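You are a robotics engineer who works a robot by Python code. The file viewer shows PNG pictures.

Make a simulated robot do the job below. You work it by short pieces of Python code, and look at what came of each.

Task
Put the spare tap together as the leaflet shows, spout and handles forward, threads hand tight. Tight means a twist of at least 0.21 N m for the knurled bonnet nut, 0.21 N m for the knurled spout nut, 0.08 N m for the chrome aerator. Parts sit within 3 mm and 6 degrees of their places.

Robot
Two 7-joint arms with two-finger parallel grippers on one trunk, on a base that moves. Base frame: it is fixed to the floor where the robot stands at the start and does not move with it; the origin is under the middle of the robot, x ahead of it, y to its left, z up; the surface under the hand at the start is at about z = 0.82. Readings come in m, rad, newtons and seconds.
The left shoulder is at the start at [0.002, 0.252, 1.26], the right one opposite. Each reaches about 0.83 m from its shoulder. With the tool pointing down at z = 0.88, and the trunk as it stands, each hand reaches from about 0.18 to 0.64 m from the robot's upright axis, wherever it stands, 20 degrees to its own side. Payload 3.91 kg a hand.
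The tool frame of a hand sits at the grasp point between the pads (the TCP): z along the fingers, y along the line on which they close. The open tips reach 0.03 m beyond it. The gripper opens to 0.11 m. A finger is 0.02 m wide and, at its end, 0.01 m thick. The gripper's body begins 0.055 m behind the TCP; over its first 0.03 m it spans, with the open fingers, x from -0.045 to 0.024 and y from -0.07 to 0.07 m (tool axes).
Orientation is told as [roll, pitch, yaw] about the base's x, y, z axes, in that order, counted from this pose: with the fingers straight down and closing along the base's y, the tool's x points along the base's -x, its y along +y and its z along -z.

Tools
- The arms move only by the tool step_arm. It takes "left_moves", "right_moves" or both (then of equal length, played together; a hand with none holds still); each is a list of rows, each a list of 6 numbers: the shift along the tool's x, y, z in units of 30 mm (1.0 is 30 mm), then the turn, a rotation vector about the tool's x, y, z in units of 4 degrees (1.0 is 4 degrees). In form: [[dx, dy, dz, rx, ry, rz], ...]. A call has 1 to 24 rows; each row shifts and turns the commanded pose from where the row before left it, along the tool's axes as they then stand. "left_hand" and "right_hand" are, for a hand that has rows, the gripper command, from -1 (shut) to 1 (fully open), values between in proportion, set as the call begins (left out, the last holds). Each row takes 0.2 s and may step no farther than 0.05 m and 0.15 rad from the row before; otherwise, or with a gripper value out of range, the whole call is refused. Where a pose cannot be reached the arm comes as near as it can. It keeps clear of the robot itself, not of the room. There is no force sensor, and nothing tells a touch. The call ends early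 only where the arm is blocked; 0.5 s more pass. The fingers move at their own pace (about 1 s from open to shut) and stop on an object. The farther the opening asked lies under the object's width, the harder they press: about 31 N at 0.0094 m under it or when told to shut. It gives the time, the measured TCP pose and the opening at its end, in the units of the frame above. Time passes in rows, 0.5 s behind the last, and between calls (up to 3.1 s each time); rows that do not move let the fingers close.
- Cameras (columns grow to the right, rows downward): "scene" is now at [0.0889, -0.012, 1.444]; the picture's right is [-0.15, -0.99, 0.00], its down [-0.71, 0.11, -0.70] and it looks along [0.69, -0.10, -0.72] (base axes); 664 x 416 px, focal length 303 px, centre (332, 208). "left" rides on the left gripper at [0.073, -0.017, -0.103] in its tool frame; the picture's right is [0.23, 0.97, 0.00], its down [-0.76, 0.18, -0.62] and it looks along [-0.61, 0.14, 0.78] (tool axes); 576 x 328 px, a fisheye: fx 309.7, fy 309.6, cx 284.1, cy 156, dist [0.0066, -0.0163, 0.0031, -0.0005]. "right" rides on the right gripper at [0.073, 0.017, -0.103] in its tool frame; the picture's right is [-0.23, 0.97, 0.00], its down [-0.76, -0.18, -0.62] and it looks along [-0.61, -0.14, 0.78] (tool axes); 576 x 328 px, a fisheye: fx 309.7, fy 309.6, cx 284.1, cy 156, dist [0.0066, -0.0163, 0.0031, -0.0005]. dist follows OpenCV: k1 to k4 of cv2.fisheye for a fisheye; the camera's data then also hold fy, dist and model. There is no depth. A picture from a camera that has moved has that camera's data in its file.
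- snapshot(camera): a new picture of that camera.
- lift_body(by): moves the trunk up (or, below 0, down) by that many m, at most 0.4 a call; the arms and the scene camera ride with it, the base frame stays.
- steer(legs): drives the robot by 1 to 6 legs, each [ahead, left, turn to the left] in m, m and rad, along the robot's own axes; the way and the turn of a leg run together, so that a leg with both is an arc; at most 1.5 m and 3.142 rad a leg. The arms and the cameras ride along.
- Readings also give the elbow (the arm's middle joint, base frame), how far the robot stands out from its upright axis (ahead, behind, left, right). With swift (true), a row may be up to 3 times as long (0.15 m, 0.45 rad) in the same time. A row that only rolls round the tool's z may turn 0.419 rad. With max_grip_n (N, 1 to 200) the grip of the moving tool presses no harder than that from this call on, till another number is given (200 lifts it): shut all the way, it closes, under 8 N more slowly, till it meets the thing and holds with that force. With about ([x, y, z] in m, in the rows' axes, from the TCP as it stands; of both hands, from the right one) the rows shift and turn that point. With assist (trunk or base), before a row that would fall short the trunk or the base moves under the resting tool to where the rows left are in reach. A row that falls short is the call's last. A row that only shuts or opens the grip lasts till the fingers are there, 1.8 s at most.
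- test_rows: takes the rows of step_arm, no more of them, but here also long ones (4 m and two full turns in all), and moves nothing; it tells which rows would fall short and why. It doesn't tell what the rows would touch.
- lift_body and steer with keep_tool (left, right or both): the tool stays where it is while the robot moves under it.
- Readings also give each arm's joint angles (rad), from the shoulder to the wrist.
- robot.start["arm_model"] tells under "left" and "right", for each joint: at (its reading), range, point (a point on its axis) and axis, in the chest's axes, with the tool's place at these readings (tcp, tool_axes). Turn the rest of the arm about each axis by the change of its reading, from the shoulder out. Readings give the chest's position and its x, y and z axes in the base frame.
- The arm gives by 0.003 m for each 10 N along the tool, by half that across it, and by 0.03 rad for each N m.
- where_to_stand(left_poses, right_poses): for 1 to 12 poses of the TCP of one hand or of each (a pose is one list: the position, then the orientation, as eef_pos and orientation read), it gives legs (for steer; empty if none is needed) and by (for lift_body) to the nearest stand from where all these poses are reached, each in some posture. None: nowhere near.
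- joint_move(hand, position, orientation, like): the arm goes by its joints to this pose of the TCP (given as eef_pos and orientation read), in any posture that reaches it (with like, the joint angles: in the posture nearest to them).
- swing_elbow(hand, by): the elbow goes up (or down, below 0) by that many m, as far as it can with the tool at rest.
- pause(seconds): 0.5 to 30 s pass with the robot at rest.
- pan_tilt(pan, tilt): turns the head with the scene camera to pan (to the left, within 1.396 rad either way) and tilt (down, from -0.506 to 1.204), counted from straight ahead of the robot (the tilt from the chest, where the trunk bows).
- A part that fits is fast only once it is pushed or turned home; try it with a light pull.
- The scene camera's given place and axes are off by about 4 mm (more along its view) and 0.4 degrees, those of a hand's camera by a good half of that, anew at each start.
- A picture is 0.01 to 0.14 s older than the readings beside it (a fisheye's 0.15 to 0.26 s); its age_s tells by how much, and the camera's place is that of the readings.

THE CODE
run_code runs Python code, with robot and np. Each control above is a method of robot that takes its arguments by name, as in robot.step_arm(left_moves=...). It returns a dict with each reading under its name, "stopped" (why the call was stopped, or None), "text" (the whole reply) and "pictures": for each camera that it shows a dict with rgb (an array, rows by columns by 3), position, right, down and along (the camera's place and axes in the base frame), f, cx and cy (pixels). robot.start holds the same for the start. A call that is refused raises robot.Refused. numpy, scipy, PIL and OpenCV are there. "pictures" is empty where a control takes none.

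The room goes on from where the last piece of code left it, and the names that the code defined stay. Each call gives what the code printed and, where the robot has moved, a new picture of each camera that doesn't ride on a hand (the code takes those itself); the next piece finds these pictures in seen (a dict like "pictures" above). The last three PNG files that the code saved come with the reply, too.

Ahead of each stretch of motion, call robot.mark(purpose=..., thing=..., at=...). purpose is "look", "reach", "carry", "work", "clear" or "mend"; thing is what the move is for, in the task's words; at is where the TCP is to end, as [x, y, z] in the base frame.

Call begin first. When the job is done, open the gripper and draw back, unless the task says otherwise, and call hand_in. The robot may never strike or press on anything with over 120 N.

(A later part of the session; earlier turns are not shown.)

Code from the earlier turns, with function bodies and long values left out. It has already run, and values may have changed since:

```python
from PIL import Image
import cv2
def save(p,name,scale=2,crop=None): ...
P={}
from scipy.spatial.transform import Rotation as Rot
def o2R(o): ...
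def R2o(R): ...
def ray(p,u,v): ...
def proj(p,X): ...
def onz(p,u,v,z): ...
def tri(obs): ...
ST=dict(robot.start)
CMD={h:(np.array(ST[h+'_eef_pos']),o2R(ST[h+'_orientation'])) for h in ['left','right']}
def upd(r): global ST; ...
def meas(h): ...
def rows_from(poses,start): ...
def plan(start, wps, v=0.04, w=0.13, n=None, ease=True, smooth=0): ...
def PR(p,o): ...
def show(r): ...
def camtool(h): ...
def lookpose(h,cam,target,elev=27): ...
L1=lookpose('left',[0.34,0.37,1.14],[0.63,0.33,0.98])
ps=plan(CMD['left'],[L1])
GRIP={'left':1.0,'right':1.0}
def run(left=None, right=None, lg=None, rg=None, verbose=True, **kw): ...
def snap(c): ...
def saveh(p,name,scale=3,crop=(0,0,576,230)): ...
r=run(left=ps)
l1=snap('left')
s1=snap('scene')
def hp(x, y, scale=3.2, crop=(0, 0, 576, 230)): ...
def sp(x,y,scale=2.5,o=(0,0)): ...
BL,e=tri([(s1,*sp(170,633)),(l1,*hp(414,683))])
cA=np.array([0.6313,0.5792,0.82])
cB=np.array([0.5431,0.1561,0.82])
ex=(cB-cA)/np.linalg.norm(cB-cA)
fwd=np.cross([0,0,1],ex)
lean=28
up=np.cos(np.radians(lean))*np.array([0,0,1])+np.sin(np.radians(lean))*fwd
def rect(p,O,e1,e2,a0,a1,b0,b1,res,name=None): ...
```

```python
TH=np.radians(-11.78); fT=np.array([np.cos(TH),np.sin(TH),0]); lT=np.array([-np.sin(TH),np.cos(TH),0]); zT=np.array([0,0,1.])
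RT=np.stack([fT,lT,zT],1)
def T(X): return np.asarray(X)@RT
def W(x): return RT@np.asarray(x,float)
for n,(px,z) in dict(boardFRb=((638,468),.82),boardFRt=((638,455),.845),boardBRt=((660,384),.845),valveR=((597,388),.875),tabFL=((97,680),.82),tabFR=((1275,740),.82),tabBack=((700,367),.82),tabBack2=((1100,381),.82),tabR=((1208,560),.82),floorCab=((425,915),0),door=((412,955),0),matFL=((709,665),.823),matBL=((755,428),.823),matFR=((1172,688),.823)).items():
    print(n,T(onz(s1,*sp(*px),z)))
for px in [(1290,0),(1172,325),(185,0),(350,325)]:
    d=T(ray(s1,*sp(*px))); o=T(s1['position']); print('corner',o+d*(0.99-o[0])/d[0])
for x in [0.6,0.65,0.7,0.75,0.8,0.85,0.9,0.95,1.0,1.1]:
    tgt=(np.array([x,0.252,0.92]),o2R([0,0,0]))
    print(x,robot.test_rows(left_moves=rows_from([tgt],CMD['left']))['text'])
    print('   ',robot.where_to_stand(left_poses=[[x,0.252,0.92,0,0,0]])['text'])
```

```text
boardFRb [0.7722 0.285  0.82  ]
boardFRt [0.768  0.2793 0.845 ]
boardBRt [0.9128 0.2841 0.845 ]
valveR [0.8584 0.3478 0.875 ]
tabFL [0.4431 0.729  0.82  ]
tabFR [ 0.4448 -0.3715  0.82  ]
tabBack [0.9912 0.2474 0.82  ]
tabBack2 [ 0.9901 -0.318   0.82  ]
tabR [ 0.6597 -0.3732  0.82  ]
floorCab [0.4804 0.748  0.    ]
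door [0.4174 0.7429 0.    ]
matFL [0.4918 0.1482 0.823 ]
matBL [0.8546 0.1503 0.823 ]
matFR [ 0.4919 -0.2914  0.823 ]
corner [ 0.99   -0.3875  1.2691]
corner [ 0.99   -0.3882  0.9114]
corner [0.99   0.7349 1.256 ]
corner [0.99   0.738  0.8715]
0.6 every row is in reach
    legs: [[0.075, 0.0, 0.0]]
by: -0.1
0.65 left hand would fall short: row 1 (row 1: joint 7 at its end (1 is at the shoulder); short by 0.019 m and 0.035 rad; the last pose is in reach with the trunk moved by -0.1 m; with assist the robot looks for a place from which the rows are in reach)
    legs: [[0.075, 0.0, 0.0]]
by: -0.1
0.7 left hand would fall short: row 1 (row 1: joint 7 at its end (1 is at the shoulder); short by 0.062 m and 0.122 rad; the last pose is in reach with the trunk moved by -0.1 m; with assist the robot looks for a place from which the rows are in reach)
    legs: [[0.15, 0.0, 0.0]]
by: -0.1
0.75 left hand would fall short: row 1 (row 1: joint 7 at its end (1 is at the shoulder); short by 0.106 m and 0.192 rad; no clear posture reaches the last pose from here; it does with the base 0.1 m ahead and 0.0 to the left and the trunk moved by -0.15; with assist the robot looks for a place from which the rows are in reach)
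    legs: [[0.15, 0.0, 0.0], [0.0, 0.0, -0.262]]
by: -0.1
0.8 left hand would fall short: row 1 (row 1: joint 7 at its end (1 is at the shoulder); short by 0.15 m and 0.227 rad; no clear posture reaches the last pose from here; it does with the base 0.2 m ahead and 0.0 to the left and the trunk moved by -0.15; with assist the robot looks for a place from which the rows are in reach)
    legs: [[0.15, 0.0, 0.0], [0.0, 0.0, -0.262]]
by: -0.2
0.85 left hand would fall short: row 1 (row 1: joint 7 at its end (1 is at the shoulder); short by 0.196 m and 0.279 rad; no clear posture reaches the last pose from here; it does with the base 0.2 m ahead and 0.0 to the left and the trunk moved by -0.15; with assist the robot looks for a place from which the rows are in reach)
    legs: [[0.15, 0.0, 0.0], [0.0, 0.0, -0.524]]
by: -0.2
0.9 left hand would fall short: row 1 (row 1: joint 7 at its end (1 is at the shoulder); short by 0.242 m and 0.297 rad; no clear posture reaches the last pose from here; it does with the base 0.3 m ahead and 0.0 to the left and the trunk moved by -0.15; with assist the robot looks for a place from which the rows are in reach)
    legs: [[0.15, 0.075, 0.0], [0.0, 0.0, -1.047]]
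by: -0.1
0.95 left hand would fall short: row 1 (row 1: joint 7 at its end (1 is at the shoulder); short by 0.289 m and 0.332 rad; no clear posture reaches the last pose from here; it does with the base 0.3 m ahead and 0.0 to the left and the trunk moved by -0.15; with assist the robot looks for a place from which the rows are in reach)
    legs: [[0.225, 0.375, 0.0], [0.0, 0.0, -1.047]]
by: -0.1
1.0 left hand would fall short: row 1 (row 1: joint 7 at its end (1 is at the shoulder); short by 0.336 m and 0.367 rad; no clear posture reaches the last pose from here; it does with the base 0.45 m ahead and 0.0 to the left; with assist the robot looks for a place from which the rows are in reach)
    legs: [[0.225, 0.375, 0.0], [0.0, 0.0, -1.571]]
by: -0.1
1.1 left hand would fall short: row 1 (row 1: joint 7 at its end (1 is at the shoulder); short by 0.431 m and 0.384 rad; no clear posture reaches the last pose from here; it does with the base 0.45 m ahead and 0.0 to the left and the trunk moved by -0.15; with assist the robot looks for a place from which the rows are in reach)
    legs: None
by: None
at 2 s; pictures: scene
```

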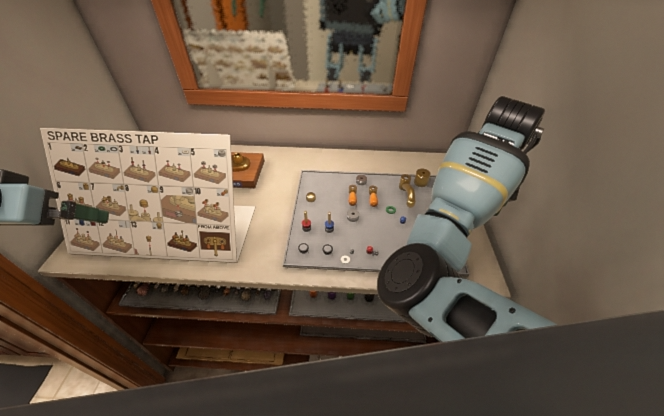

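```python
s0=P['scene']; l0=P['left']; r0=P['right']
items=dict(
 spoutnut=[(s0,777,491),(r0,1322,419)],
 redstem=[(s0,764,530),(l0,395,381)],
 bluestem=[(s0,823,534),(r0,1391,315)],
 blueflange=[(s0,823,560),(r0,1338,262)],
 oringL=[(s0,758,619),(l0,455,214)],
 oringR=[(s0,818,622),(r0,1365,118),(l0,350,178)],
 white1=[(s0,863,648),(l0,288,110),(r0,1301,49)],
 small1=[(s0,880,628),(l0,255,143),(r0,1272,95)],
 redcap=[(s0,924,622),(l0,186,134),(r0,1200,97)],
 small2=[(s0,940,632),(l0,169,116),(r0,1162,77)],
 green=[(s0,977,524),(l0,109,301),(r0,994,379)],
 bluecap=[(s0,1007,548),(l0,69,245),(r0,955,317)],
 knob=[(l0,57,106),(r0,970,93)],
 aerator=[(l0,80,90),(r0,1005,60)],
 sleeveB=[(s0,1058,430),(l0,10,414)],
 spouthub=[(s0,1014,442),(l0,52,414)],
 bonnet1=[(s0,883,537),(r0,1214,322)],
)
for k,v in items.items():
    X,e=tri([(p,*sp(x,y)) for p,x,y in v]); print(k,T(X),e)
for k,(p,x,y,z) in dict(sleeveA=(r0,744,172,.88),rodholder=(r0,735,462,.85),grey=(r0,700,487,.83),white2=(l0,17,31,.83),bonnet2=(s0,904,445,.84),h1=(s0,882,468,.85),h2=(s0,933,471,.85),outlet=(s0,1027,508,.85)).items():
    print(k,T(onz(p,*sp(x,y),z)))
saveh(r0,'a.png',3.3); saveh(l0,'b.png',3.3)
```

```text
spoutnut [0.7194 0.1061 0.833 ] [array([0.1, 2. ]), array([0.5, 3.8])]
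redstem [0.5938 0.102  0.9023] [array([-0. ,  1.5]), array([-1. ,  2.9])]
bluestem [0.6048 0.0443 0.8894] [array([0.2, 1.2]), array([0.6, 2.8])]
blueflange [0.6055 0.0441 0.8463] [array([0.4, 1.9]), array([1.2, 4.2])]
oringL [0.5157 0.1023 0.863 ] [array([-0.7,  1.3]), array([-2. ,  2.2])]
oringR [0.532  0.0417 0.8362] [array([1.5, 2.5]), array([2. , 2.5]), array([0.6, 2.7])]
white1 [ 0.5094 -0.0039  0.8292] [array([1.7, 2.3]), array([0.6, 2.3]), array([2.5, 2.6])]
small1 [ 0.5319 -0.0191  0.833 ] [array([1.3, 2. ]), array([0.4, 2. ]), array([2.1, 2.5])]
redcap [ 0.5372 -0.062   0.8388] [array([1.4, 2.1]), array([0.3, 2. ]), array([2.5, 2.7])]
small2 [ 0.5324 -0.0784  0.8326] [array([1.5, 1.5]), array([0.7, 1.4]), array([2.5, 2.2])]
green [ 0.6834 -0.126   0.8304] [array([1.3, 1.7]), array([0.7, 1.3]), array([1.8, 2.5])]
bluecap [ 0.6424 -0.1542  0.8387] [array([1.5, 1.4]), array([0.7, 1.3]), array([2.3, 2. ])]
knob [ 0.5432 -0.1646  0.8395] [array([ 0. , -0.1]), array([0. , 0.2])]
aerator [ 0.5315 -0.1503  0.8335] [array([ 0.1, -0.3]), array([0.1, 0.5])]
sleeveB [ 0.8081 -0.2231  0.8689] [array([0.2, 1.5]), array([-0.3,  2.3])]
spouthub [ 0.7784 -0.1674  0.872 ] [array([0.2, 1.7]), array([-0.3,  2.7])]
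bonnet1 [ 0.6475 -0.0182  0.8394] [array([0.4, 2.1]), array([1.2, 4.7])]
sleeveA [ 0.5585 -0.2471  0.88  ]
rodholder [ 0.709  -0.2501  0.85  ]
grey [ 0.7452 -0.2673  0.83  ]
white2 [ 0.5084 -0.2152  0.83  ]
bonnet2 [ 0.8114 -0.0413  0.84  ]
h1 [ 0.7561 -0.0144  0.85  ]
h2 [ 0.7543 -0.0739  0.85  ]
outlet [ 0.6988 -0.1762  0.85  ]
at 2 s; pictures: a.png, b.png
```

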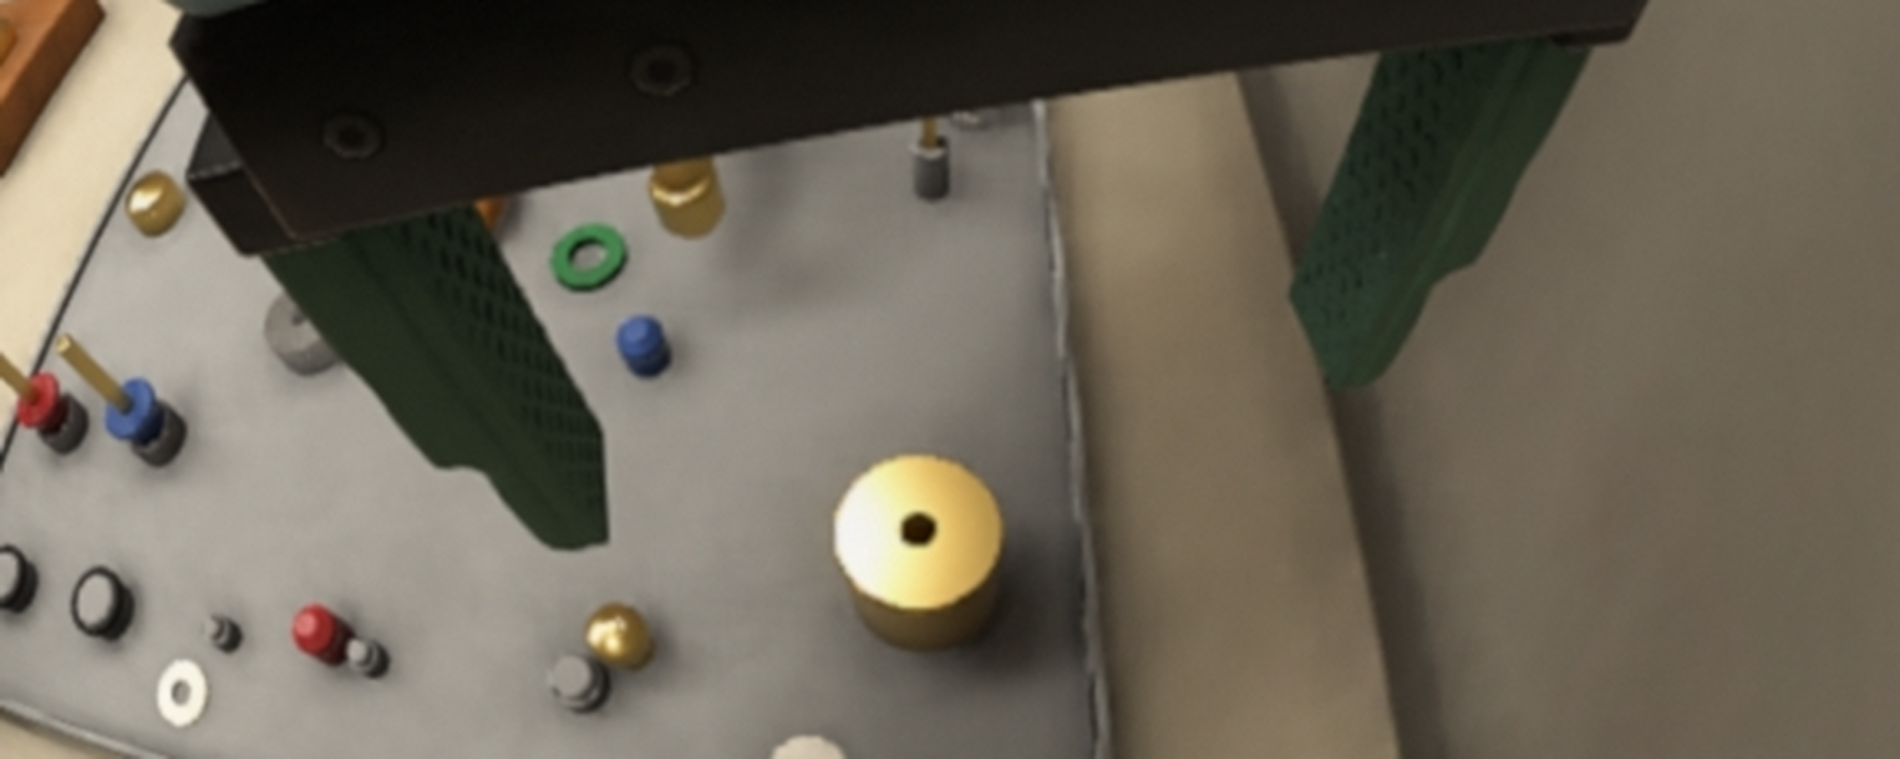

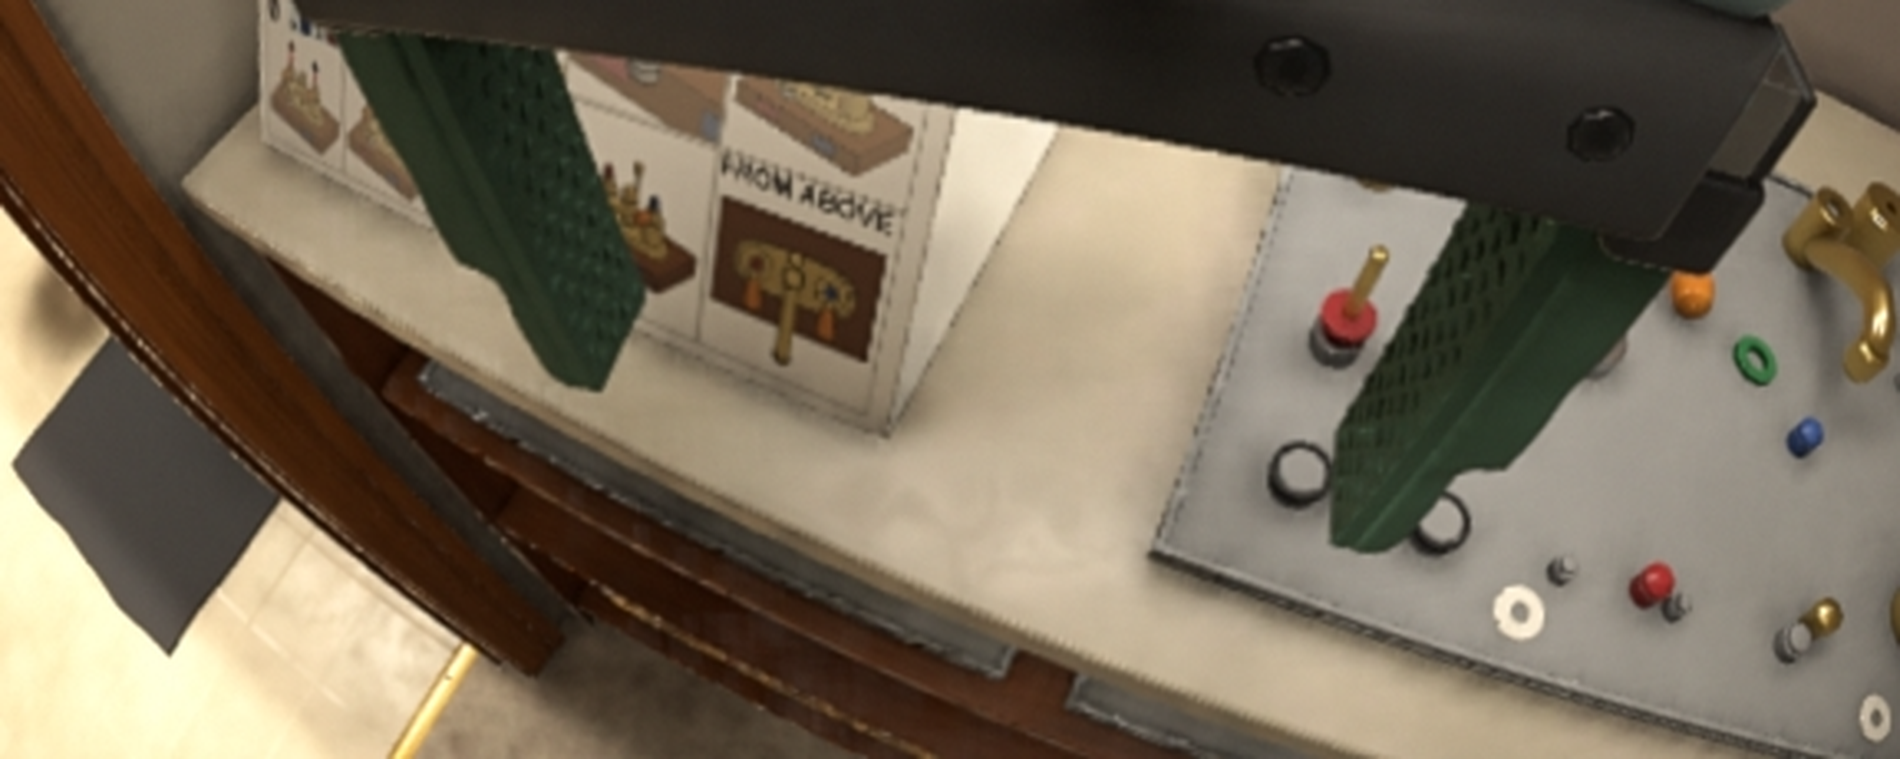

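```python
from scipy.optimize import least_squares
AM=robot.start['arm_model']
def rotm(a,t):
    K=np.array([[0,-a[2],a[1]],[a[2],0,-a[0]],[-a[1],a[0],0]]); return np.eye(3)+np.sin(t)*K+(1-np.cos(t))*K@K
MOD={h:dict(at=np.array(AM[h]['at']),rng=np.array(AM[h]['range']),pt=np.array(AM[h]['point']),ax=np.array(AM[h]['axis'])/np.linalg.norm(AM[h]['axis'],axis=1)[:,None],tcp=np.array(AM[h]['tcp']),Rt=np.array(AM[h]['tool_axes']).T) for h in AM}
def chest_now(): return np.array(ST['chest position']),np.array(ST['chest axes']).T
def fk(h,q,ch=None):
    m=MOD[h]; cp,cR=ch or chest_now(); R=cR.copy(); p=cp.copy(); pts=[]; axs=[]
    for i in range(7):
        pts.append(R@m['pt'][i]+p); axs.append(R@m['ax'][i])
        Ri=rotm(m['ax'][i],q[i]-m['at'][i]); p=p+R@(m['pt'][i]-Ri@m['pt'][i]); R=R@Ri
    return R@m['tcp']+p,R@m['Rt'],np.array(pts),np.array(axs)
print(fk('left',ST['left_joint angles'])[0],ST['left_eef_pos'],R2o(fk('left',ST['left_joint angles'])[1]),fk('left',ST['left_joint angles'])[2][3],ST['left_elbow'])
def ik(h,pose,q0,ch=None,elbz=None,it=60):
    m=MOD[h]; q=np.array(q0,float)
    for _ in range(it):
        p,R,pts,axs=fk(h,q,ch)
        e=np.r_[pose[0]-p,0.2*Rot.from_matrix(pose[1]@R.T).as_rotvec()]
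        J=np.r_[np.cross(axs,p-pts).T,0.2*axs.T]
        if elbz is not None:
            Je=np.cross(axs,pts[3]-pts)[:,2]; Je[3:]=0
            J=np.r_[J,0.3*Je[None]]; e=np.r_[e,0.3*(elbz-pts[3][2])]
        if np.linalg.norm(e)<1e-5: break
        dq=J.T@np.linalg.solve(J@J.T+1e-4*np.eye(len(e)),e)
        dq*=min(1,0.4/np.abs(dq).max()); q=np.clip(q+dq,m['rng'][:,0],m['rng'][:,1])
    return q,np.linalg.norm(e[:6])
def chest_at(F,L,phi,dz=0,c=-0.0162,pitch=0.12):
    Rb=RT@rotm([0,0,1],phi); return W([F,L,0])+Rb@np.array([c,0,1.2625+dz]),Rb@rotm([0,1,0],pitch)
def TP(F,L,z,yaw=0,pitch=0,roll=0):
    return W([F,L,z]),o2R([np.radians(roll),np.radians(pitch),np.radians(yaw)+TH])
def margin(h,q): m=MOD[h]['rng']; return np.minimum(q-m[:,0],m[:,1]-q)
tests=dict(vL=(0.845,0.45,0.90),vLhi=(0.845,0.45,0.99),vR=(0.845,0.35,0.90),oL=(0.532,0.102,0.855),w1=(0.509,-0.004,0.853),w2=(0.508,-0.215,0.853),slA=(0.558,-0.247,0.87),slB=(0.808,-0.223,0.87),aer=(0.745,-0.267,0.85),b2=(0.811,-0.041,0.855))
for (F,L,phi,dz,c) in [(0.135,0.28,60,0,-0.016),(0.135,0.28,45,-0.07,0.035),(0.135,0.30,55,-0.07,0.035),(0.135,0.32,45,-0.07,0.035)]:
    ch=chest_at(F,L,np.radians(phi),dz,c,0.12-dz*1.5); print(F,L,phi,dz,'sh',T(fk('right',MOD['right']['at'],ch)[2][1]))
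    for k,t in tests.items():
        best=None
        for q0 in ([1.3,0.6,-1.0,1.2,1.2,-1.5,0],[1.3,0.6,1.0,1.2,-1.2,-1.5,0],[1.3,0.6,-1.3,1.2,-1.5,1.5,0],[1,0.5,1,1.5,1.5,1.5,0]):
            q,e=ik('right',TP(*t,yaw=20),q0,ch,elbz=1.15+dz/2)
            if e<2e-3 and (best is None or margin('right',q).min()>margin('right',best).min()): best=q
        if best is None: print('  ',k,'none')
        else: print('  ',k,np.round(best,2),'elb',T(fk('right',best,ch)[2][3]))
```

```text
[0.4597 0.3697 1.0965] [0.4596, 0.3693, 1.096] [-0.002  -0.6007 -0.1371] [0.1059 0.569  1.2421] [0.1043, 0.5676, 1.2442]
0.135 0.28 60 0 sh [0.3552 0.1573 1.2601]
   vL [ 1.12  0.91 -1.07  0.96  1.27 -1.4   0.69] elb [0.667 0.205 1.15 ]
   vLhi [ 1.32  0.01  1.2   1.11 -1.07 -1.72 -0.31] elb [0.54  0.413 1.15 ]
   vR [ 0.77  1.15 -0.77  1.26  1.28 -1.4   0.69] elb [0.6664 0.1055 1.15  ]
   oL [ 1.42  0.15  2.44  2.42 -0.74 -1.29 -2.11] elb [0.5682 0.39   1.15  ]
   w1 [1.34 0.67 2.53 2.32 2.3  1.28 0.6 ] elb [0.6585 0.244  1.15  ]
   w2 none
   slA none
   slB [-0.84  0.97  1.01  0.67  1.38 -1.29 -0.69] elb [ 0.5405 -0.098   1.15  ]
   aer [-0.97  0.82  1.02  0.76  1.47 -1.21 -0.75] elb [ 0.4932 -0.1263  1.15  ]
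   b2 [1.26 0.74 2.14 1.33 1.82 1.25 1.64] elb [0.6661 0.2105 1.15  ]
0.135 0.28 45 -0.07 sh [0.3517 0.1403 1.188 ]
   vL [ 1.5   0.69 -1.3   1.    1.34 -1.51  0.72] elb [0.6732 0.1948 1.115 ]
   vLhi [ 1.53 -0.22  1.04  1.06 -1.1  -1.83 -0.28] elb [0.5472 0.4013 1.115 ]
   vR [ 1.39  0.98 -1.23  1.31  1.36 -1.51  0.73] elb [0.6745 0.0939 1.115 ]
   oL none
   w1 [ 1.61  0.33  2.21  2.51 -1.   -1.39 -2.52] elb [0.6559 0.2578 1.115 ]
   w2 [1.45 0.97 2.17 1.93 1.86 1.36 0.58] elb [0.6627 0.0423 1.115 ]
   slA [1.42 0.98 2.08 1.75 1.81 1.41 0.78] elb [0.6615 0.0386 1.115 ]
   slB [ 1.41  0.96  1.94  0.95 -1.42 -1.41 -1.52] elb [0.6632 0.044  1.115 ]
   aer [1.38 1.04 2.09 1.04 1.68 1.33 1.43] elb [0.6541 0.0183 1.115 ]
   b2 [ 1.57  0.43  1.86  1.48 -1.38 -1.36 -1.52] elb [0.6671 0.223  1.115 ]
0.135 0.3 55 -0.07 sh [0.3727 0.2001 1.188 ]
   vL [ 1.32  1.07 -1.16  1.32  1.36 -1.51  0.82] elb [0.6981 0.1797 1.115 ]
   vLhi [ 1.54 -0.14  1.22  1.37 -1.26 -1.81 -0.53] elb [0.5445 0.4772 1.115 ]
   vR [ 0.9   1.29 -0.74  1.52  1.36 -1.51  0.75] elb [0.6798 0.0905 1.115 ]
   oL none
   w1 [ 1.55  0.77  2.26  2.41 -1.07 -1.38 -2.69] elb [0.6974 0.2297 1.115 ]
   w2 [-1.15  0.08  1.3   1.74  1.33 -1.36 -0.66] elb [ 0.2331 -0.0946  1.115 ]
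   slA [-1.13  0.24  1.36  1.54  1.37 -1.41 -0.71] elb [ 0.285  -0.1139  1.115 ]
   slB [-0.92  1.02  1.2   0.72  1.42 -1.41 -0.74] elb [ 0.5402 -0.0796  1.115 ]
   aer [-1.01  0.88  1.18  0.77  1.52 -1.33 -0.83] elb [ 0.495  -0.1021  1.115 ]
   b2 [1.52 0.74 1.95 1.44 1.75 1.36 1.51] elb [0.6966 0.237  1.115 ]
0.135 0.32 45 -0.07 sh [0.3517 0.1803 1.188 ]
   vL [ 1.47  0.81 -1.29  1.14  1.35 -1.51  0.74] elb [0.6776 0.1919 1.115 ]
   vLhi [ 1.43  0.78 -0.92  1.2   1.18 -1.82  0.72] elb [0.6772 0.1992 1.115 ]
   vR [ 1.31  1.08 -1.16  1.39  1.36 -1.51  0.7 ] elb [0.6674 0.0988 1.115 ]
   oL none
   w1 [ 1.6   0.48  2.18  2.42 -1.06 -1.38 -2.58] elb [0.6705 0.249  1.115 ]
   w2 [1.37 1.07 2.21 1.78 1.83 1.36 0.63] elb [0.6503 0.0493 1.115 ]
   slA [1.34 1.09 2.15 1.59 1.78 1.41 0.83] elb [0.6476 0.0432 1.115 ]
   slB [1.27 1.11 2.04 0.69 1.72 1.41 1.7 ] elb [0.6416 0.0311 1.115 ]
   aer [1.21 1.19 2.26 0.79 1.63 1.33 1.52] elb [0.6292 0.0092 1.115 ]
   b2 [ 1.56  0.54  1.88  1.39 -1.4  -1.36 -1.55] elb [0.6745 0.2268 1.115 ]
at 2 s; pictures: none, as the robot has not moved
```

```python
def pl(pose): return [float(x) for x in np.r_[pose[0],R2o(pose[1])]]
def stand_from(legs):
    x,y,h=ST['robot x, y, heading']
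    for a,b,t in legs:
        x+=a*np.cos(h)-b*np.sin(h); y+=a*np.sin(h)+b*np.cos(h); h+=t
    return T([x,y,0])[:2],np.degrees(h-TH)
for keys in [list(tests),['vL','vR','vLhi'],['vL','vR','vLhi','oL','b2'],['vL','vR','vLhi','oL','b2','slB'],['vL','vR','oL','b2','w2']]:
    r=robot.where_to_stand(right_poses=[pl(TP(*tests[k],yaw=20)) for k in keys])
    print(keys,r['legs'],r['by'],stand_from(r['legs']) if r['legs'] is not None else None)
```

```text
['vL', 'vLhi', 'vR', 'oL', 'w1', 'w2', 'slA', 'slB', 'aer', 'b2'] [[0.15, 0.0, 0.0], [0.0, 0.0, 1.571]] 0.0 (array([0.1456, 0.0301]), np.float64(101.9062611740785))
['vL', 'vR', 'vLhi'] [[0.225, 0.375, 0.0], [0.0, 0.0, 0.524]] -0.2 (array([0.1417, 0.4125]), np.float64(41.9175800238813))
['vL', 'vR', 'vLhi', 'oL', 'b2'] [[0.225, 0.375, 0.0], [0.0, 0.0, 0.524]] -0.1 (array([0.1417, 0.4125]), np.float64(41.9175800238813))
['vL', 'vR', 'vLhi', 'oL', 'b2', 'slB'] [[0.15, 0.075, 0.0], [0.0, 0.0, 1.571]] 0.0 (array([0.1302, 0.1035]), np.float64(101.9062611740785))
['vL', 'vR', 'oL', 'b2', 'w2'] [[0.225, 0.375, 0.0], [0.0, 0.0, 0.524]] -0.1 (array([0.1417, 0.4125]), np.float64(41.9175800238813))
at 2 s; pictures: scene
```

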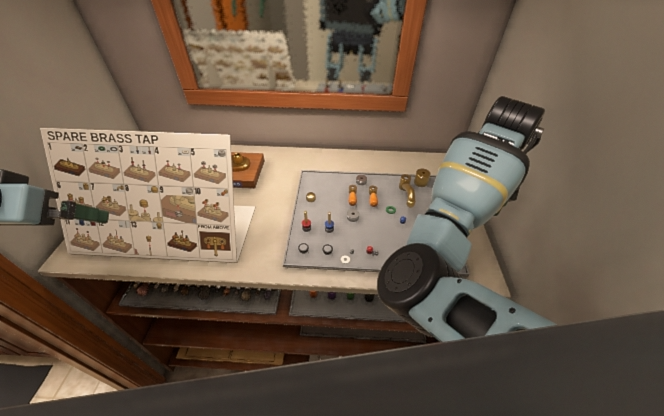

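```python
def swivel_solutions(h,pose,q0,ch,step=0.06,n=40):
    q,e=ik(h,pose,q0,ch)
    if e>1e-3: return []
    out=[q]
    for sg in (1,-1):
        qq=q.copy(); prev=None
        for i in range(n):
            p,R,pts,axs=fk(h,qq,ch); J=np.r_[np.cross(axs,p-pts).T,axs.T]
            nv=np.linalg.svd(J)[2][-1]
            if prev is None: nv=nv*sg*np.sign(nv[2])
            elif nv@prev<0: nv=-nv
            prev=nv; q2,e=ik(h,pose,qq+nv*step*2,ch,it=8)
            if e>1e-3 or np.abs(q2-qq).max()<step/3: break
            qq=q2; out.append(qq)
    return out
def score(q):
    m=margin('right',q); m[3]=min(MOD['right']['rng'][3,1]-q[3],(q[3]-0.25)); m[1]=min(m[1],abs(q[1]-1.57)); return m[:6].min()
for (F,L,phi) in [(0.14,0.28,45),(0.14,0.28,55),(0.14,0.25,60),(0.14,0.22,70),(0.14,0.31,50)]:
    ch=chest_at(F,L,np.radians(phi)); print(F,L,phi,'sh',T(fk('right',MOD['right']['at'],ch)[2][1]))
    for k,t in tests.items():
        sol=[]
        for q0 in ([1.1,0.9,-1.0,1.0,1.27,-1.4,0.7],[0,1.0,0,1.5,1.3,-1.4,0],[-0.8,0.7,1,1.5,1.3,-1.4,-.5]):
            sol=swivel_solutions('right',TP(*t,yaw=0),q0,ch,n=15)
            sol=[q for q in sol if q[4]>0.2 and q[5]<0]
            if sol: break
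        if not sol: print('  ',k,'none'); continue
        b=max(sol,key=score); print('  ',k,round(score(b),2),np.round(b,2),'elb',T(fk('right',b,ch)[2][3]))
```

```text
0.14 0.28 45 sh [0.3208 0.1044 1.2601]
   vL none
   vLhi 0.29 [ 1.71  0.41 -2.2   0.54  2.13 -1.29  0.82] elb [0.6223 0.248  1.25  ]
   vR 0.64 [ 1.51  0.75 -1.86  0.89  1.73 -1.17  0.92] elb [0.6483 0.142  1.2054]
   oL 0.16 [-0.81  1.94 -0.24  2.36  0.62 -0.64  2.23] elb [ 0.6189 -0.0395  1.3052]
   w1 0.18 [ 1.42  2.01 -2.36  2.34  0.78 -0.8   1.4 ] elb [ 0.4525 -0.2024  1.2726]
   w2 0.39 [-0.76  0.18  1.24  1.87  0.88 -1.62 -0.21] elb [ 0.2114 -0.1298  1.0483]
   slA 0.38 [ 0.87  2.06 -2.19  1.7   2.46 -0.3  -0.41] elb [ 0.4629 -0.1852  1.3472]
   slB 0.13 [-0.51  1.44 -0.1   0.72  2.1  -1.03 -0.25] elb [ 0.5521 -0.1305  1.2059]
   aer 0.07 [ 1.31  1.64 -2.46  0.88  2.69 -0.78 -0.51] elb [ 0.5471 -0.1406  1.2404]
   b2 0.37 [-0.26  1.2   0.19  1.25  1.3  -1.27  0.4 ] elb [ 0.5311 -0.1271  1.1425]
0.14 0.28 55 sh [0.3485 0.1385 1.2601]
   vL 0.58 [ 1.53  0.76 -1.93  0.83  1.82 -1.15  0.99] elb [0.6663 0.2282 1.209 ]
   vLhi 0.67 [ 1.67  0.86 -1.83  0.99  1.71 -1.33  1.08] elb [0.6767 0.2003 1.2477]
   vR 0.55 [ 0.94  1.02 -0.9   1.18  1.23 -1.43  1.01] elb [0.6596 0.1087 1.1417]
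   oL 0.1 [ 1.47  1.9  -2.42  2.41  0.68 -0.89  1.78] elb [ 0.5599 -0.1203  1.2574]
   w1 0.17 [ 1.13  2.08 -2.38  2.34  0.48 -0.55  1.74] elb [ 0.5185 -0.1433  1.3184]
   w2 0.38 [-0.78  0.    1.43  1.8   0.89 -1.61 -0.34] elb [ 0.2259 -0.0899  1.0493]
   slA 0.13 [ 1.32  2.42 -2.43  1.63  2.04 -0.5  -0.24] elb [ 0.4106 -0.1836  1.3238]
   slB 0.5 [-0.61  0.97  1.05  0.75  1.11 -1.4  -0.3 ] elb [ 0.5289 -0.1087  1.126 ]
   aer 0.54 [-0.59  0.78  1.3   0.85  0.88 -1.47 -0.44] elb [ 0.4795 -0.1177  1.0902]
   b2 0.26 [ 1.67  1.83 -2.29  1.33  1.79 -0.85  0.38] elb [ 0.5808 -0.101   1.2417]
0.14 0.25 60 sh [0.3601 0.1272 1.2601]
   vL 0.61 [ 1.53  0.83 -1.93  0.86  1.81 -1.14  1.04] elb [0.677  0.2209 1.2108]
   vLhi 0.64 [ 1.71  0.93 -1.91  1.02  1.75 -1.31  1.11] elb [0.6871 0.1956 1.2551]
   vR 0.52 [ 0.79  1.05 -0.69  1.21  1.18 -1.47  1.04] elb [0.6673 0.101  1.1313]
   oL 0.07 [ 1.46  1.9  -2.46  2.44  0.61 -0.89  1.92] elb [ 0.5922 -0.1132  1.258 ]
   w1 0.13 [ 1.02  2.02 -2.4   2.38  0.22 -0.55  2.1 ] elb [ 0.5714 -0.1245  1.3203]
   w2 0.3 [-0.84 -0.1   1.42  1.86  0.93 -1.56 -0.29] elb [ 0.2204 -0.1051  1.0647]
   slA 0.36 [-0.78  0.07  1.52  1.7   0.91 -1.65 -0.34] elb [ 0.2758 -0.1221  1.0541]
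   slB 0.51 [-0.62  0.82  1.26  0.9   0.95 -1.49 -0.27] elb [ 0.5202 -0.1194  1.1013]
   aer 0.26 [ 1.96  2.3  -2.27  0.98  1.71 -1.06 -0.25] elb [ 0.491  -0.1715  1.1872]
   b2 0.33 [ 1.56  1.91 -2.24  1.41  1.79 -0.81  0.44] elb [ 0.594  -0.1113  1.2531]
0.14 0.22 70 sh [0.3781 0.1372 1.2601]
   vL 0.55 [ 0.91  1.   -0.78  1.03  1.19 -1.45  1.11] elb [0.6841 0.1908 1.1371]
   vLhi 0.43 [ 1.12  1.13 -0.93  1.16  1.31 -1.58  1.18] elb [0.7015 0.1768 1.186 ]
   vR 0.47 [ 0.32  1.09 -0.14  1.33  1.1  -1.54  1.07] elb [0.6748 0.0935 1.1128]
   oL 0.04 [ 1.38  1.98 -2.53  2.48  0.45 -0.83  2.12] elb [ 0.6303 -0.0816  1.2729]
   w1 0.12 [-0.98 -0.26  0.94  2.4   0.71 -1.47  0.42] elb [ 0.2235 -0.109   1.0954]
   w2 0.17 [-0.48 -0.23  1.92  1.85  0.66 -1.81 -0.59] elb [ 0.2658 -0.0302  0.9936]
   slA 0.3 [-0.74 -0.1   1.71  1.69  0.87 -1.69 -0.42] elb [ 0.2867 -0.1007  1.0441]
   slB 0.26 [ 1.8   2.31 -2.31  0.96  1.92 -1.   -0.2 ] elb [ 0.5544 -0.1433  1.2169]
   aer 0.14 [ 1.76  2.42 -2.4   1.01  2.   -0.9  -0.32] elb [ 0.518  -0.1638  1.222 ]
   b2 0.38 [ 1.06  1.95 -2.16  1.47  2.27 -0.5   0.23] elb [ 0.6464 -0.0565  1.3057]
0.14 0.31 50 sh [0.3354 0.1508 1.2601]
   vL 0.53 [ 1.57  0.67 -2.03  0.78  1.9  -1.13  0.93] elb [0.6536 0.2411 1.2124]
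   vLhi 0.67 [ 1.67  0.78 -1.84  0.95  1.73 -1.33  1.03] elb [0.6642 0.2091 1.2474]
   vR 0.59 [ 1.08  0.98 -1.1   1.13  1.3  -1.39  0.97] elb [0.6504 0.1189 1.1533]
   oL 0.14 [ 1.48  1.89 -2.38  2.38  0.75 -0.89  1.64] elb [ 0.5268 -0.1231  1.2562]
   w1 0.22 [ 1.04  2.03 -2.26  2.3   0.59 -0.51  1.62] elb [ 0.4985 -0.134   1.3228]
   w2 0.38 [-0.78  0.12  1.38  1.74  0.9  -1.6  -0.35] elb [ 0.2273 -0.0869  1.0516]
   slA 0.2 [ 1.39  2.37 -2.36  1.56  1.97 -0.61 -0.24] elb [ 0.3844 -0.1766  1.3054]
   slB 0.25 [-0.58  1.25  0.36  0.5   1.78 -1.18 -0.4 ] elb [ 0.5552 -0.0842  1.1701]
   aer 0.0 [-1.15  1.4  -0.08  0.66  2.86 -0.88 -0.7 ] elb [ 0.5547 -0.097   1.2137]
   b2 0.22 [-0.6   1.8  -0.57  1.24  2.64 -0.57 -0.06] elb [ 0.6243 -0.0145  1.2894]
at 2 s; pictures: none, as the robot has not moved
```

```python
qL=np.array(ST['left_joint angles']); qR=np.array(ST['right_joint angles'])
for qt in ([0.2,0.15,-0.5,1.6,-1.7,0.6,-2.0],[0.3,0.15,-0.55,1.7,-1.7,0.9,-2.0],[0.3,0.2,-0.6,1.6,-1.2,0.9,-2.0]):
    p,R,pts,_=fk('left',qt); print(qt,p,R2o(R),R[:,2],'elb',pts[3],'wr',pts[5])
qt=np.array([0.3,0.2,-0.6,1.6,-1.2,0.9,-2.0])
for f in np.linspace(0,1,6):
    p,R,pts,_=fk('left',qL+(qt-qL)*f); print(T(p),T(pts[3]))
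chF=chest_at(0.14,0.27,np.radians(55))
p,R,pts,_=fk('left',qt,chF); print('final',T(p),T(pts[3]),T(pts[5]))
# right arm: natural posture after sideways shift
chM=chest_at(0.02,0.25,np.radians(20))
p,R,pts,_=fk('right',qR,chM); print('right mid',T(p),T(pts[3]))
pose=TP(0.60,-0.05,1.02,yaw=0)
for ch in (chM,chF):
    sol=swivel_solutions('right',pose,[0.5,0.8,-0.5,1.5,1.3,-1.4,0.5],ch,n=12)
    for q in sorted(sol,key=lambda q:q[2])[::2]: print(np.round(q,2),T(fk('right',q,ch)[2][3]))
    print()
```

```text
[0.2, 0.15, -0.5, 1.6, -1.7, 0.6, -2.0] [ 0.4173 -0.0211  0.8835] [-1.3474  0.865   0.6665] [ 0.4704 -0.8707 -0.1437] elb [0.055  0.2873 0.932 ] wr [0.3279 0.1444 0.9109]
[0.3, 0.15, -0.55, 1.7, -1.7, 0.9, -2.0] [ 0.3783 -0.0606  0.9445] [-1.3756  0.7508  0.2949] [ 0.1585 -0.9772 -0.1418] elb [0.0868 0.286  0.9386] wr [0.3482 0.1251 0.9716]
[0.3, 0.2, -0.6, 1.6, -1.2, 0.9, -2.0] [ 0.3595 -0.0531  0.9548] [-1.8674  1.1387 -0.1971] [ 0.073  -0.9898  0.1224] elb [0.0857 0.3013 0.9403] wr [0.3456 0.1351 0.9316]
[0.3745 0.4558 1.0965] [-0.0125  0.5786  1.2421]
[0.3989 0.3525 1.0393] [0.048  0.5593 1.1918]
[0.3993 0.2444 0.9946] [0.0841 0.5208 1.1225]
[0.386  0.1458 0.9701] [0.0904 0.4644 1.0482]
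[0.3715 0.0693 0.9618] [0.0676 0.3934 0.9833]
[0.3628 0.0214 0.9548] [0.0224 0.3124 0.9403]
final [0.3903 0.5353 0.9549] [-0.057   0.5142  0.9403] [0.2282 0.6319 0.9317]
right mid [0.5924 0.0737 0.9995] [0.3289 0.1877 1.077 ]
[ 1.6   1.22 -1.6   1.56  1.54 -1.45  0.69] [ 0.3459 -0.2214  1.2465]
[ 1.46  1.22 -1.42  1.56  1.49 -1.51  0.69] [ 0.3444 -0.2216  1.2322]
[ 1.32  1.21 -1.24  1.56  1.44 -1.56  0.68] [ 0.343  -0.2208  1.2174]
[ 1.19  1.18 -1.05  1.56  1.39 -1.62  0.67] [ 0.3417 -0.2187  1.2015]
[ 1.07  1.15 -0.87  1.56  1.33 -1.68  0.66] [ 0.3404 -0.2149  1.184 ]
[ 0.95  1.1  -0.7   1.56  1.25 -1.75  0.64] [ 0.3392 -0.2086  1.1643]
[ 0.86  1.04 -0.53  1.56  1.17 -1.83  0.61] [ 0.3383 -0.199   1.1425]
[ 0.79  0.96 -0.37  1.56  1.06 -1.92  0.56] [ 0.3377 -0.185   1.1193]
[ 0.74  0.86 -0.23  1.56  0.94 -2.01  0.5 ] [ 0.3378 -0.1668  1.0965]

[ 1.05  2.56 -1.72  2.32  1.65 -0.84  0.64] [ 0.3971 -0.165   1.4123]
[ 0.88  2.54 -1.7   2.32  1.73 -0.69  0.62] [ 0.4197 -0.1419  1.4431]
[ 0.72  2.52 -1.68  2.32  1.82 -0.55  0.57] [ 0.4429 -0.1161  1.4674]
[ 0.58  2.51 -1.66  2.32  1.93 -0.43  0.49] [ 0.4646 -0.0903  1.4845]
[ 0.46  2.5  -1.64  2.32  2.07 -0.34  0.37] [ 0.4825 -0.0679  1.4949]
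[ 0.37  2.5  -1.62  2.32  2.23 -0.28  0.24] [ 0.4959 -0.0506  1.5007]
[ 0.3   2.5  -1.61  2.32  2.4  -0.23  0.08] [ 0.5058 -0.0375  1.5038]
[ 0.25  2.5  -1.6   2.32  2.57 -0.21 -0.08] [ 0.5135 -0.0272  1.5055]
[ 0.21  2.49 -1.59  2.32  2.74 -0.19 -0.24] [ 0.5198 -0.0186  1.5065]
[ 0.18  2.49 -1.59  2.32  2.86 -0.18 -0.35] [ 0.5237 -0.0132  1.5069]
at 2 s; pictures: none, as the robot has not moved
```

```python
def sync(h): CMD[h]=meas(h)
def jmove(h,pose,like):
    r=upd(robot.joint_move(hand=h,position=[float(x) for x in pose[0]],orientation=[float(x) for x in R2o(pose[1])],like=[float(x) for x in like]))
    CMD[h]=pose
    p,R=meas(h)
    print('t',r['t'],r['stopped'],h,'T',T(p),'err mm',np.round((p-pose[0])*1000,1),'q',np.array(r[h+'_joint angles']),'elbT',T(r[h+'_elbow']),r['stands out'])
    return r
def leg_to(F,L,phi):
    x,y,h=ST['robot x, y, heading']; tgt=W([F,L,0]); dh=TH+np.radians(phi)-h
    d=rotm([0,0,1],-h)@(tgt-np.array([x,y,0]))
    # body-frame way of an arc that turns by dh
    if abs(dh)>1e-4:
        A=np.array([[np.sin(dh),-(1-np.cos(dh))],[1-np.cos(dh),np.sin(dh)]])/dh
        v=np.linalg.solve(A,d[:2])
    else: v=d[:2]
    return [float(v[0]),float(v[1]),float(dh)],d[:2]
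qt=np.array([0.15,0.15,-0.62,1.6,-1.2,0.9,-2.0])
p,R,pts,_=fk('left',qt); print(p,T(fk('left',qt,chF)[0]),T(fk('left',qt,chF)[2][5]))
robot.mark(purpose='clear',thing='leaflet',at=[float(x) for x in p])
r=jmove('left',(p,R),qt)
print(leg_to(0.02,0.25,20))
```

```text
[ 0.3019 -0.0767  0.9194] [0.3766 0.4746 0.9195] [0.2157 0.5711 0.8894]
Traceback (most recent call last):
  File "code13", line 21, in <module>
    r=jmove('left',(p,R),qt)
  File "code13", line 4, in jmove
    r=upd(robot.joint_move(hand=h,position=[float(x) for x in pose[0]],orientation=[float(x) for x in R2o(pose[1])],like=[float(x) for x in like]))
          ~~~~~~~~~~~~~~~~^^^^^^^^^^^^^^^^^^^^^^^^^^^^^^^^^^^^^^^^^^^^^^^^^^^^^^^^^^^^^^^^^^^^^^^^^^^^^^^^^^^^^^^^^^^^^^^^^^^^^^^^^^^^^^^^^^^^^^^^
Refused: it found no way there; nothing moved
at 2 s; pictures: scene
```

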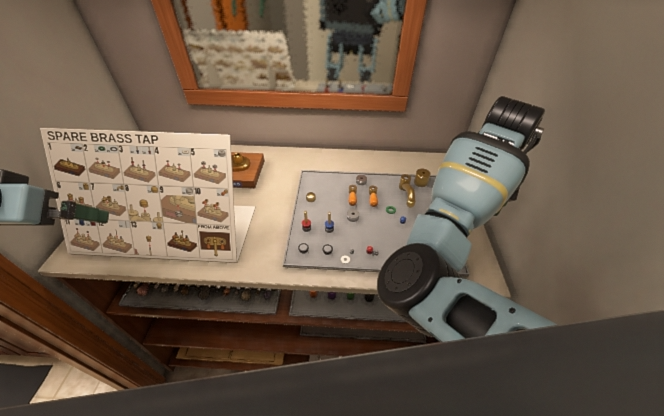

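```python
for qt in ([0.05,0.25,-0.6,1.6,-1.8,1.3,-2.0],[0.0,0.3,-0.7,1.65,-1.9,1.4,-2.2],[0.0,0.3,-0.75,1.75,-2.0,1.3,-2.2]):
    p,R,pts,_=fk('left',qt); print(qt,p,R2o(R),R[:,2],'elb',pts[3],'wr',pts[5])
    pf,Rf,ptsf,_=fk('left',qt,chF); print('   final',T(pf),T(ptsf[3]),T(ptsf[5]))
    print('   ',robot.test_rows(left_moves=rows_from([(p,R)],CMD['left']))['text'])
```

```text
[0.05, 0.25, -0.6, 1.6, -1.8, 1.3, -2.0] [ 0.1899 -0.0067  0.7732] [-0.6649  1.0199  0.4522] [-0.3336 -0.848  -0.412 ] elb [0.0042 0.3177 0.9325] wr [0.2533 0.1544 0.8515]
   final [0.2551 0.423  0.7732] [-0.1172  0.4569  0.9325] [0.1594 0.5673 0.8516]
    every row is in reach
[0.0, 0.3, -0.7, 1.65, -1.9, 1.4, -2.2] [0.1155 0.0082 0.7528] [-0.7065  0.8874  0.1126] [-0.5132 -0.7113 -0.4804] elb [-0.0137  0.3317  0.936 ] wr [0.213  0.1434 0.8441]
   final [0.2002 0.3706 0.7528] [-0.1389  0.4503  0.936 ] [0.1454 0.528  0.8442]
    every row is in reach
[0.0, 0.3, -0.75, 1.75, -2.0, 1.3, -2.2] [ 0.1244 -0.0155  0.7683] [-0.7651  0.7211  0.0786] [-0.4204 -0.7279 -0.5418] elb [-0.0147  0.3306  0.9358] wr [0.2043 0.1228 0.8713]
   final [0.2247 0.3643 0.7683] [-0.1386  0.4488  0.9358] [0.1572 0.509  0.8714]
    every row is in reach
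at 2 s; pictures: scene
```

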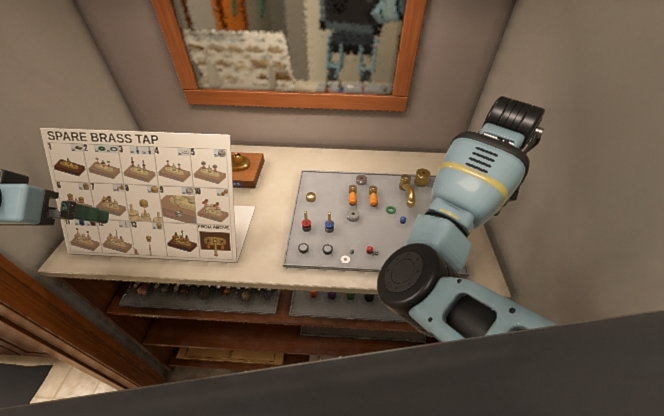

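```python
qt=np.array([0.1,0.28,-0.6,1.75,-2.4,1.2,-2.2])
for f in np.linspace(0,1,6):
    p,R,pts,_=fk('left',qL+(qt-qL)*f); print(T(p),T(pts[3]))
p,R,pts,_=fk('left',qt); print(p,R[:,2],pts[3],pts[5]); pf,Rf,ptsf,_=fk('left',qt,chF); print('   final',T(pf),T(ptsf[3]),T(ptsf[5]))
robot.mark(purpose='clear',thing='leaflet',at=[float(x) for x in p])
r=jmove('left',(p,R),qt)
print(leg_to(0.02,0.25,20))
```

```text
[0.3745 0.4558 1.0965] [-0.0125  0.5786  1.2421]
[0.3991 0.3869 1.0244] [0.0407 0.5606 1.1877]
[0.3992 0.31   0.9481] [0.0659 0.5244 1.1136]
[0.3752 0.233  0.8755] [0.0572 0.4709 1.036 ]
[0.3299 0.1615 0.8101] [0.0166 0.4029 0.9719]
[0.2642 0.0973 0.7529] [-0.0467  0.3248  0.9351]
[0.2785 0.0414 0.7529] [ 0.0237 -0.5904 -0.8069] [0.0206 0.3275 0.9351] [0.274  0.1535 0.9063]
   final [0.2665 0.5232 0.753 ] [-0.1158  0.4759  0.9352] [0.172  0.5837 0.9064]
t 5.7 None left T [0.2644 0.0967 0.752 ] err mm [ 0.1 -0.7 -0.9] q [ 0.087  0.265 -0.581  1.752 -2.407  1.21  -2.217] elbT [-0.0493  0.3205  0.9331] [0.529, 0.28, 0.395, 0.432]
([0.08933318658826293, 0.2355839882520999, 0.1414660645139339], array([0.0724, 0.2411]))
at 6 s; pictures: scene
```

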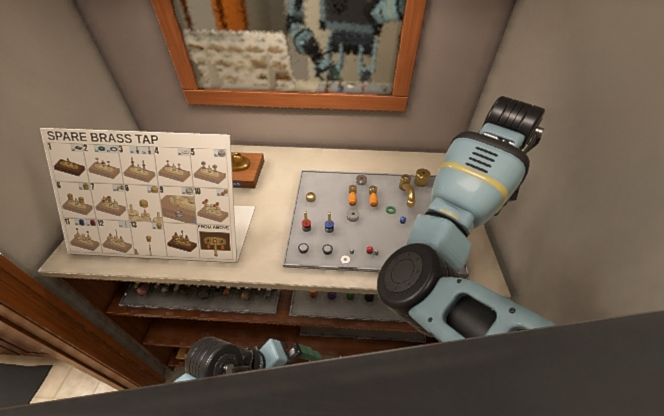

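```python
s2=snap('scene')
leg,_=leg_to(0.02,0.25,20)
robot.mark(purpose='reach',thing='green washer',at=[float(x) for x in W([0.592,0.074,1.0])])
r=upd(robot.steer(legs=[leg])); print(r['text'])
sync('left');sync('right')
x,y,h=ST['robot x, y, heading']; print(T([x,y,0]),np.degrees(h-TH),T(meas('right')[0]))
s3=snap('scene'); r3=snap('right'); save(s3,'s.png',2.5); saveh(r3,'a.png',3.2)
```

```text
t: 8.4
left_eef_pos: [0.3423, 0.3191, 0.7534]
left_orientation: [-0.601, 0.218, 0.482]
left_width: 0.1098
left_joint angles: [0.089, 0.267, -0.583, 1.752, -2.407, 1.21, -2.217]
left_elbow: [0.0467, 0.5677, 0.9366]
right_eef_pos: [0.591, -0.0547, 0.9997]
right_orientation: [0.0, 0.0, 0.134]
right_width: 0.11
right_joint angles: [1.021, -0.33, 0.784, 1.59, -0.876, -2.009, -0.84]
right_elbow: [0.3592, 0.1158, 1.0747]
trunk travel left (down, up): [-0.514, 0.0]
robot x, y, heading: [0.0673, 0.2417, 0.134]
stands out: [0.529, 0.28, 0.395, 0.433]
chest position: [0.0541, 0.2384, 1.2626]
chest axes: [[0.9838, 0.1331, -0.1201], [-0.134, 0.991, 0.0006], [0.1191, 0.0155, 0.9928]]
head pan, tilt: [-0.148, 0.799]
[0.0165 0.2503 0.    ] 19.45763445475303 [0.5897 0.0671 0.9997]
at 8 s; pictures: scene, s.png, a.png
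```

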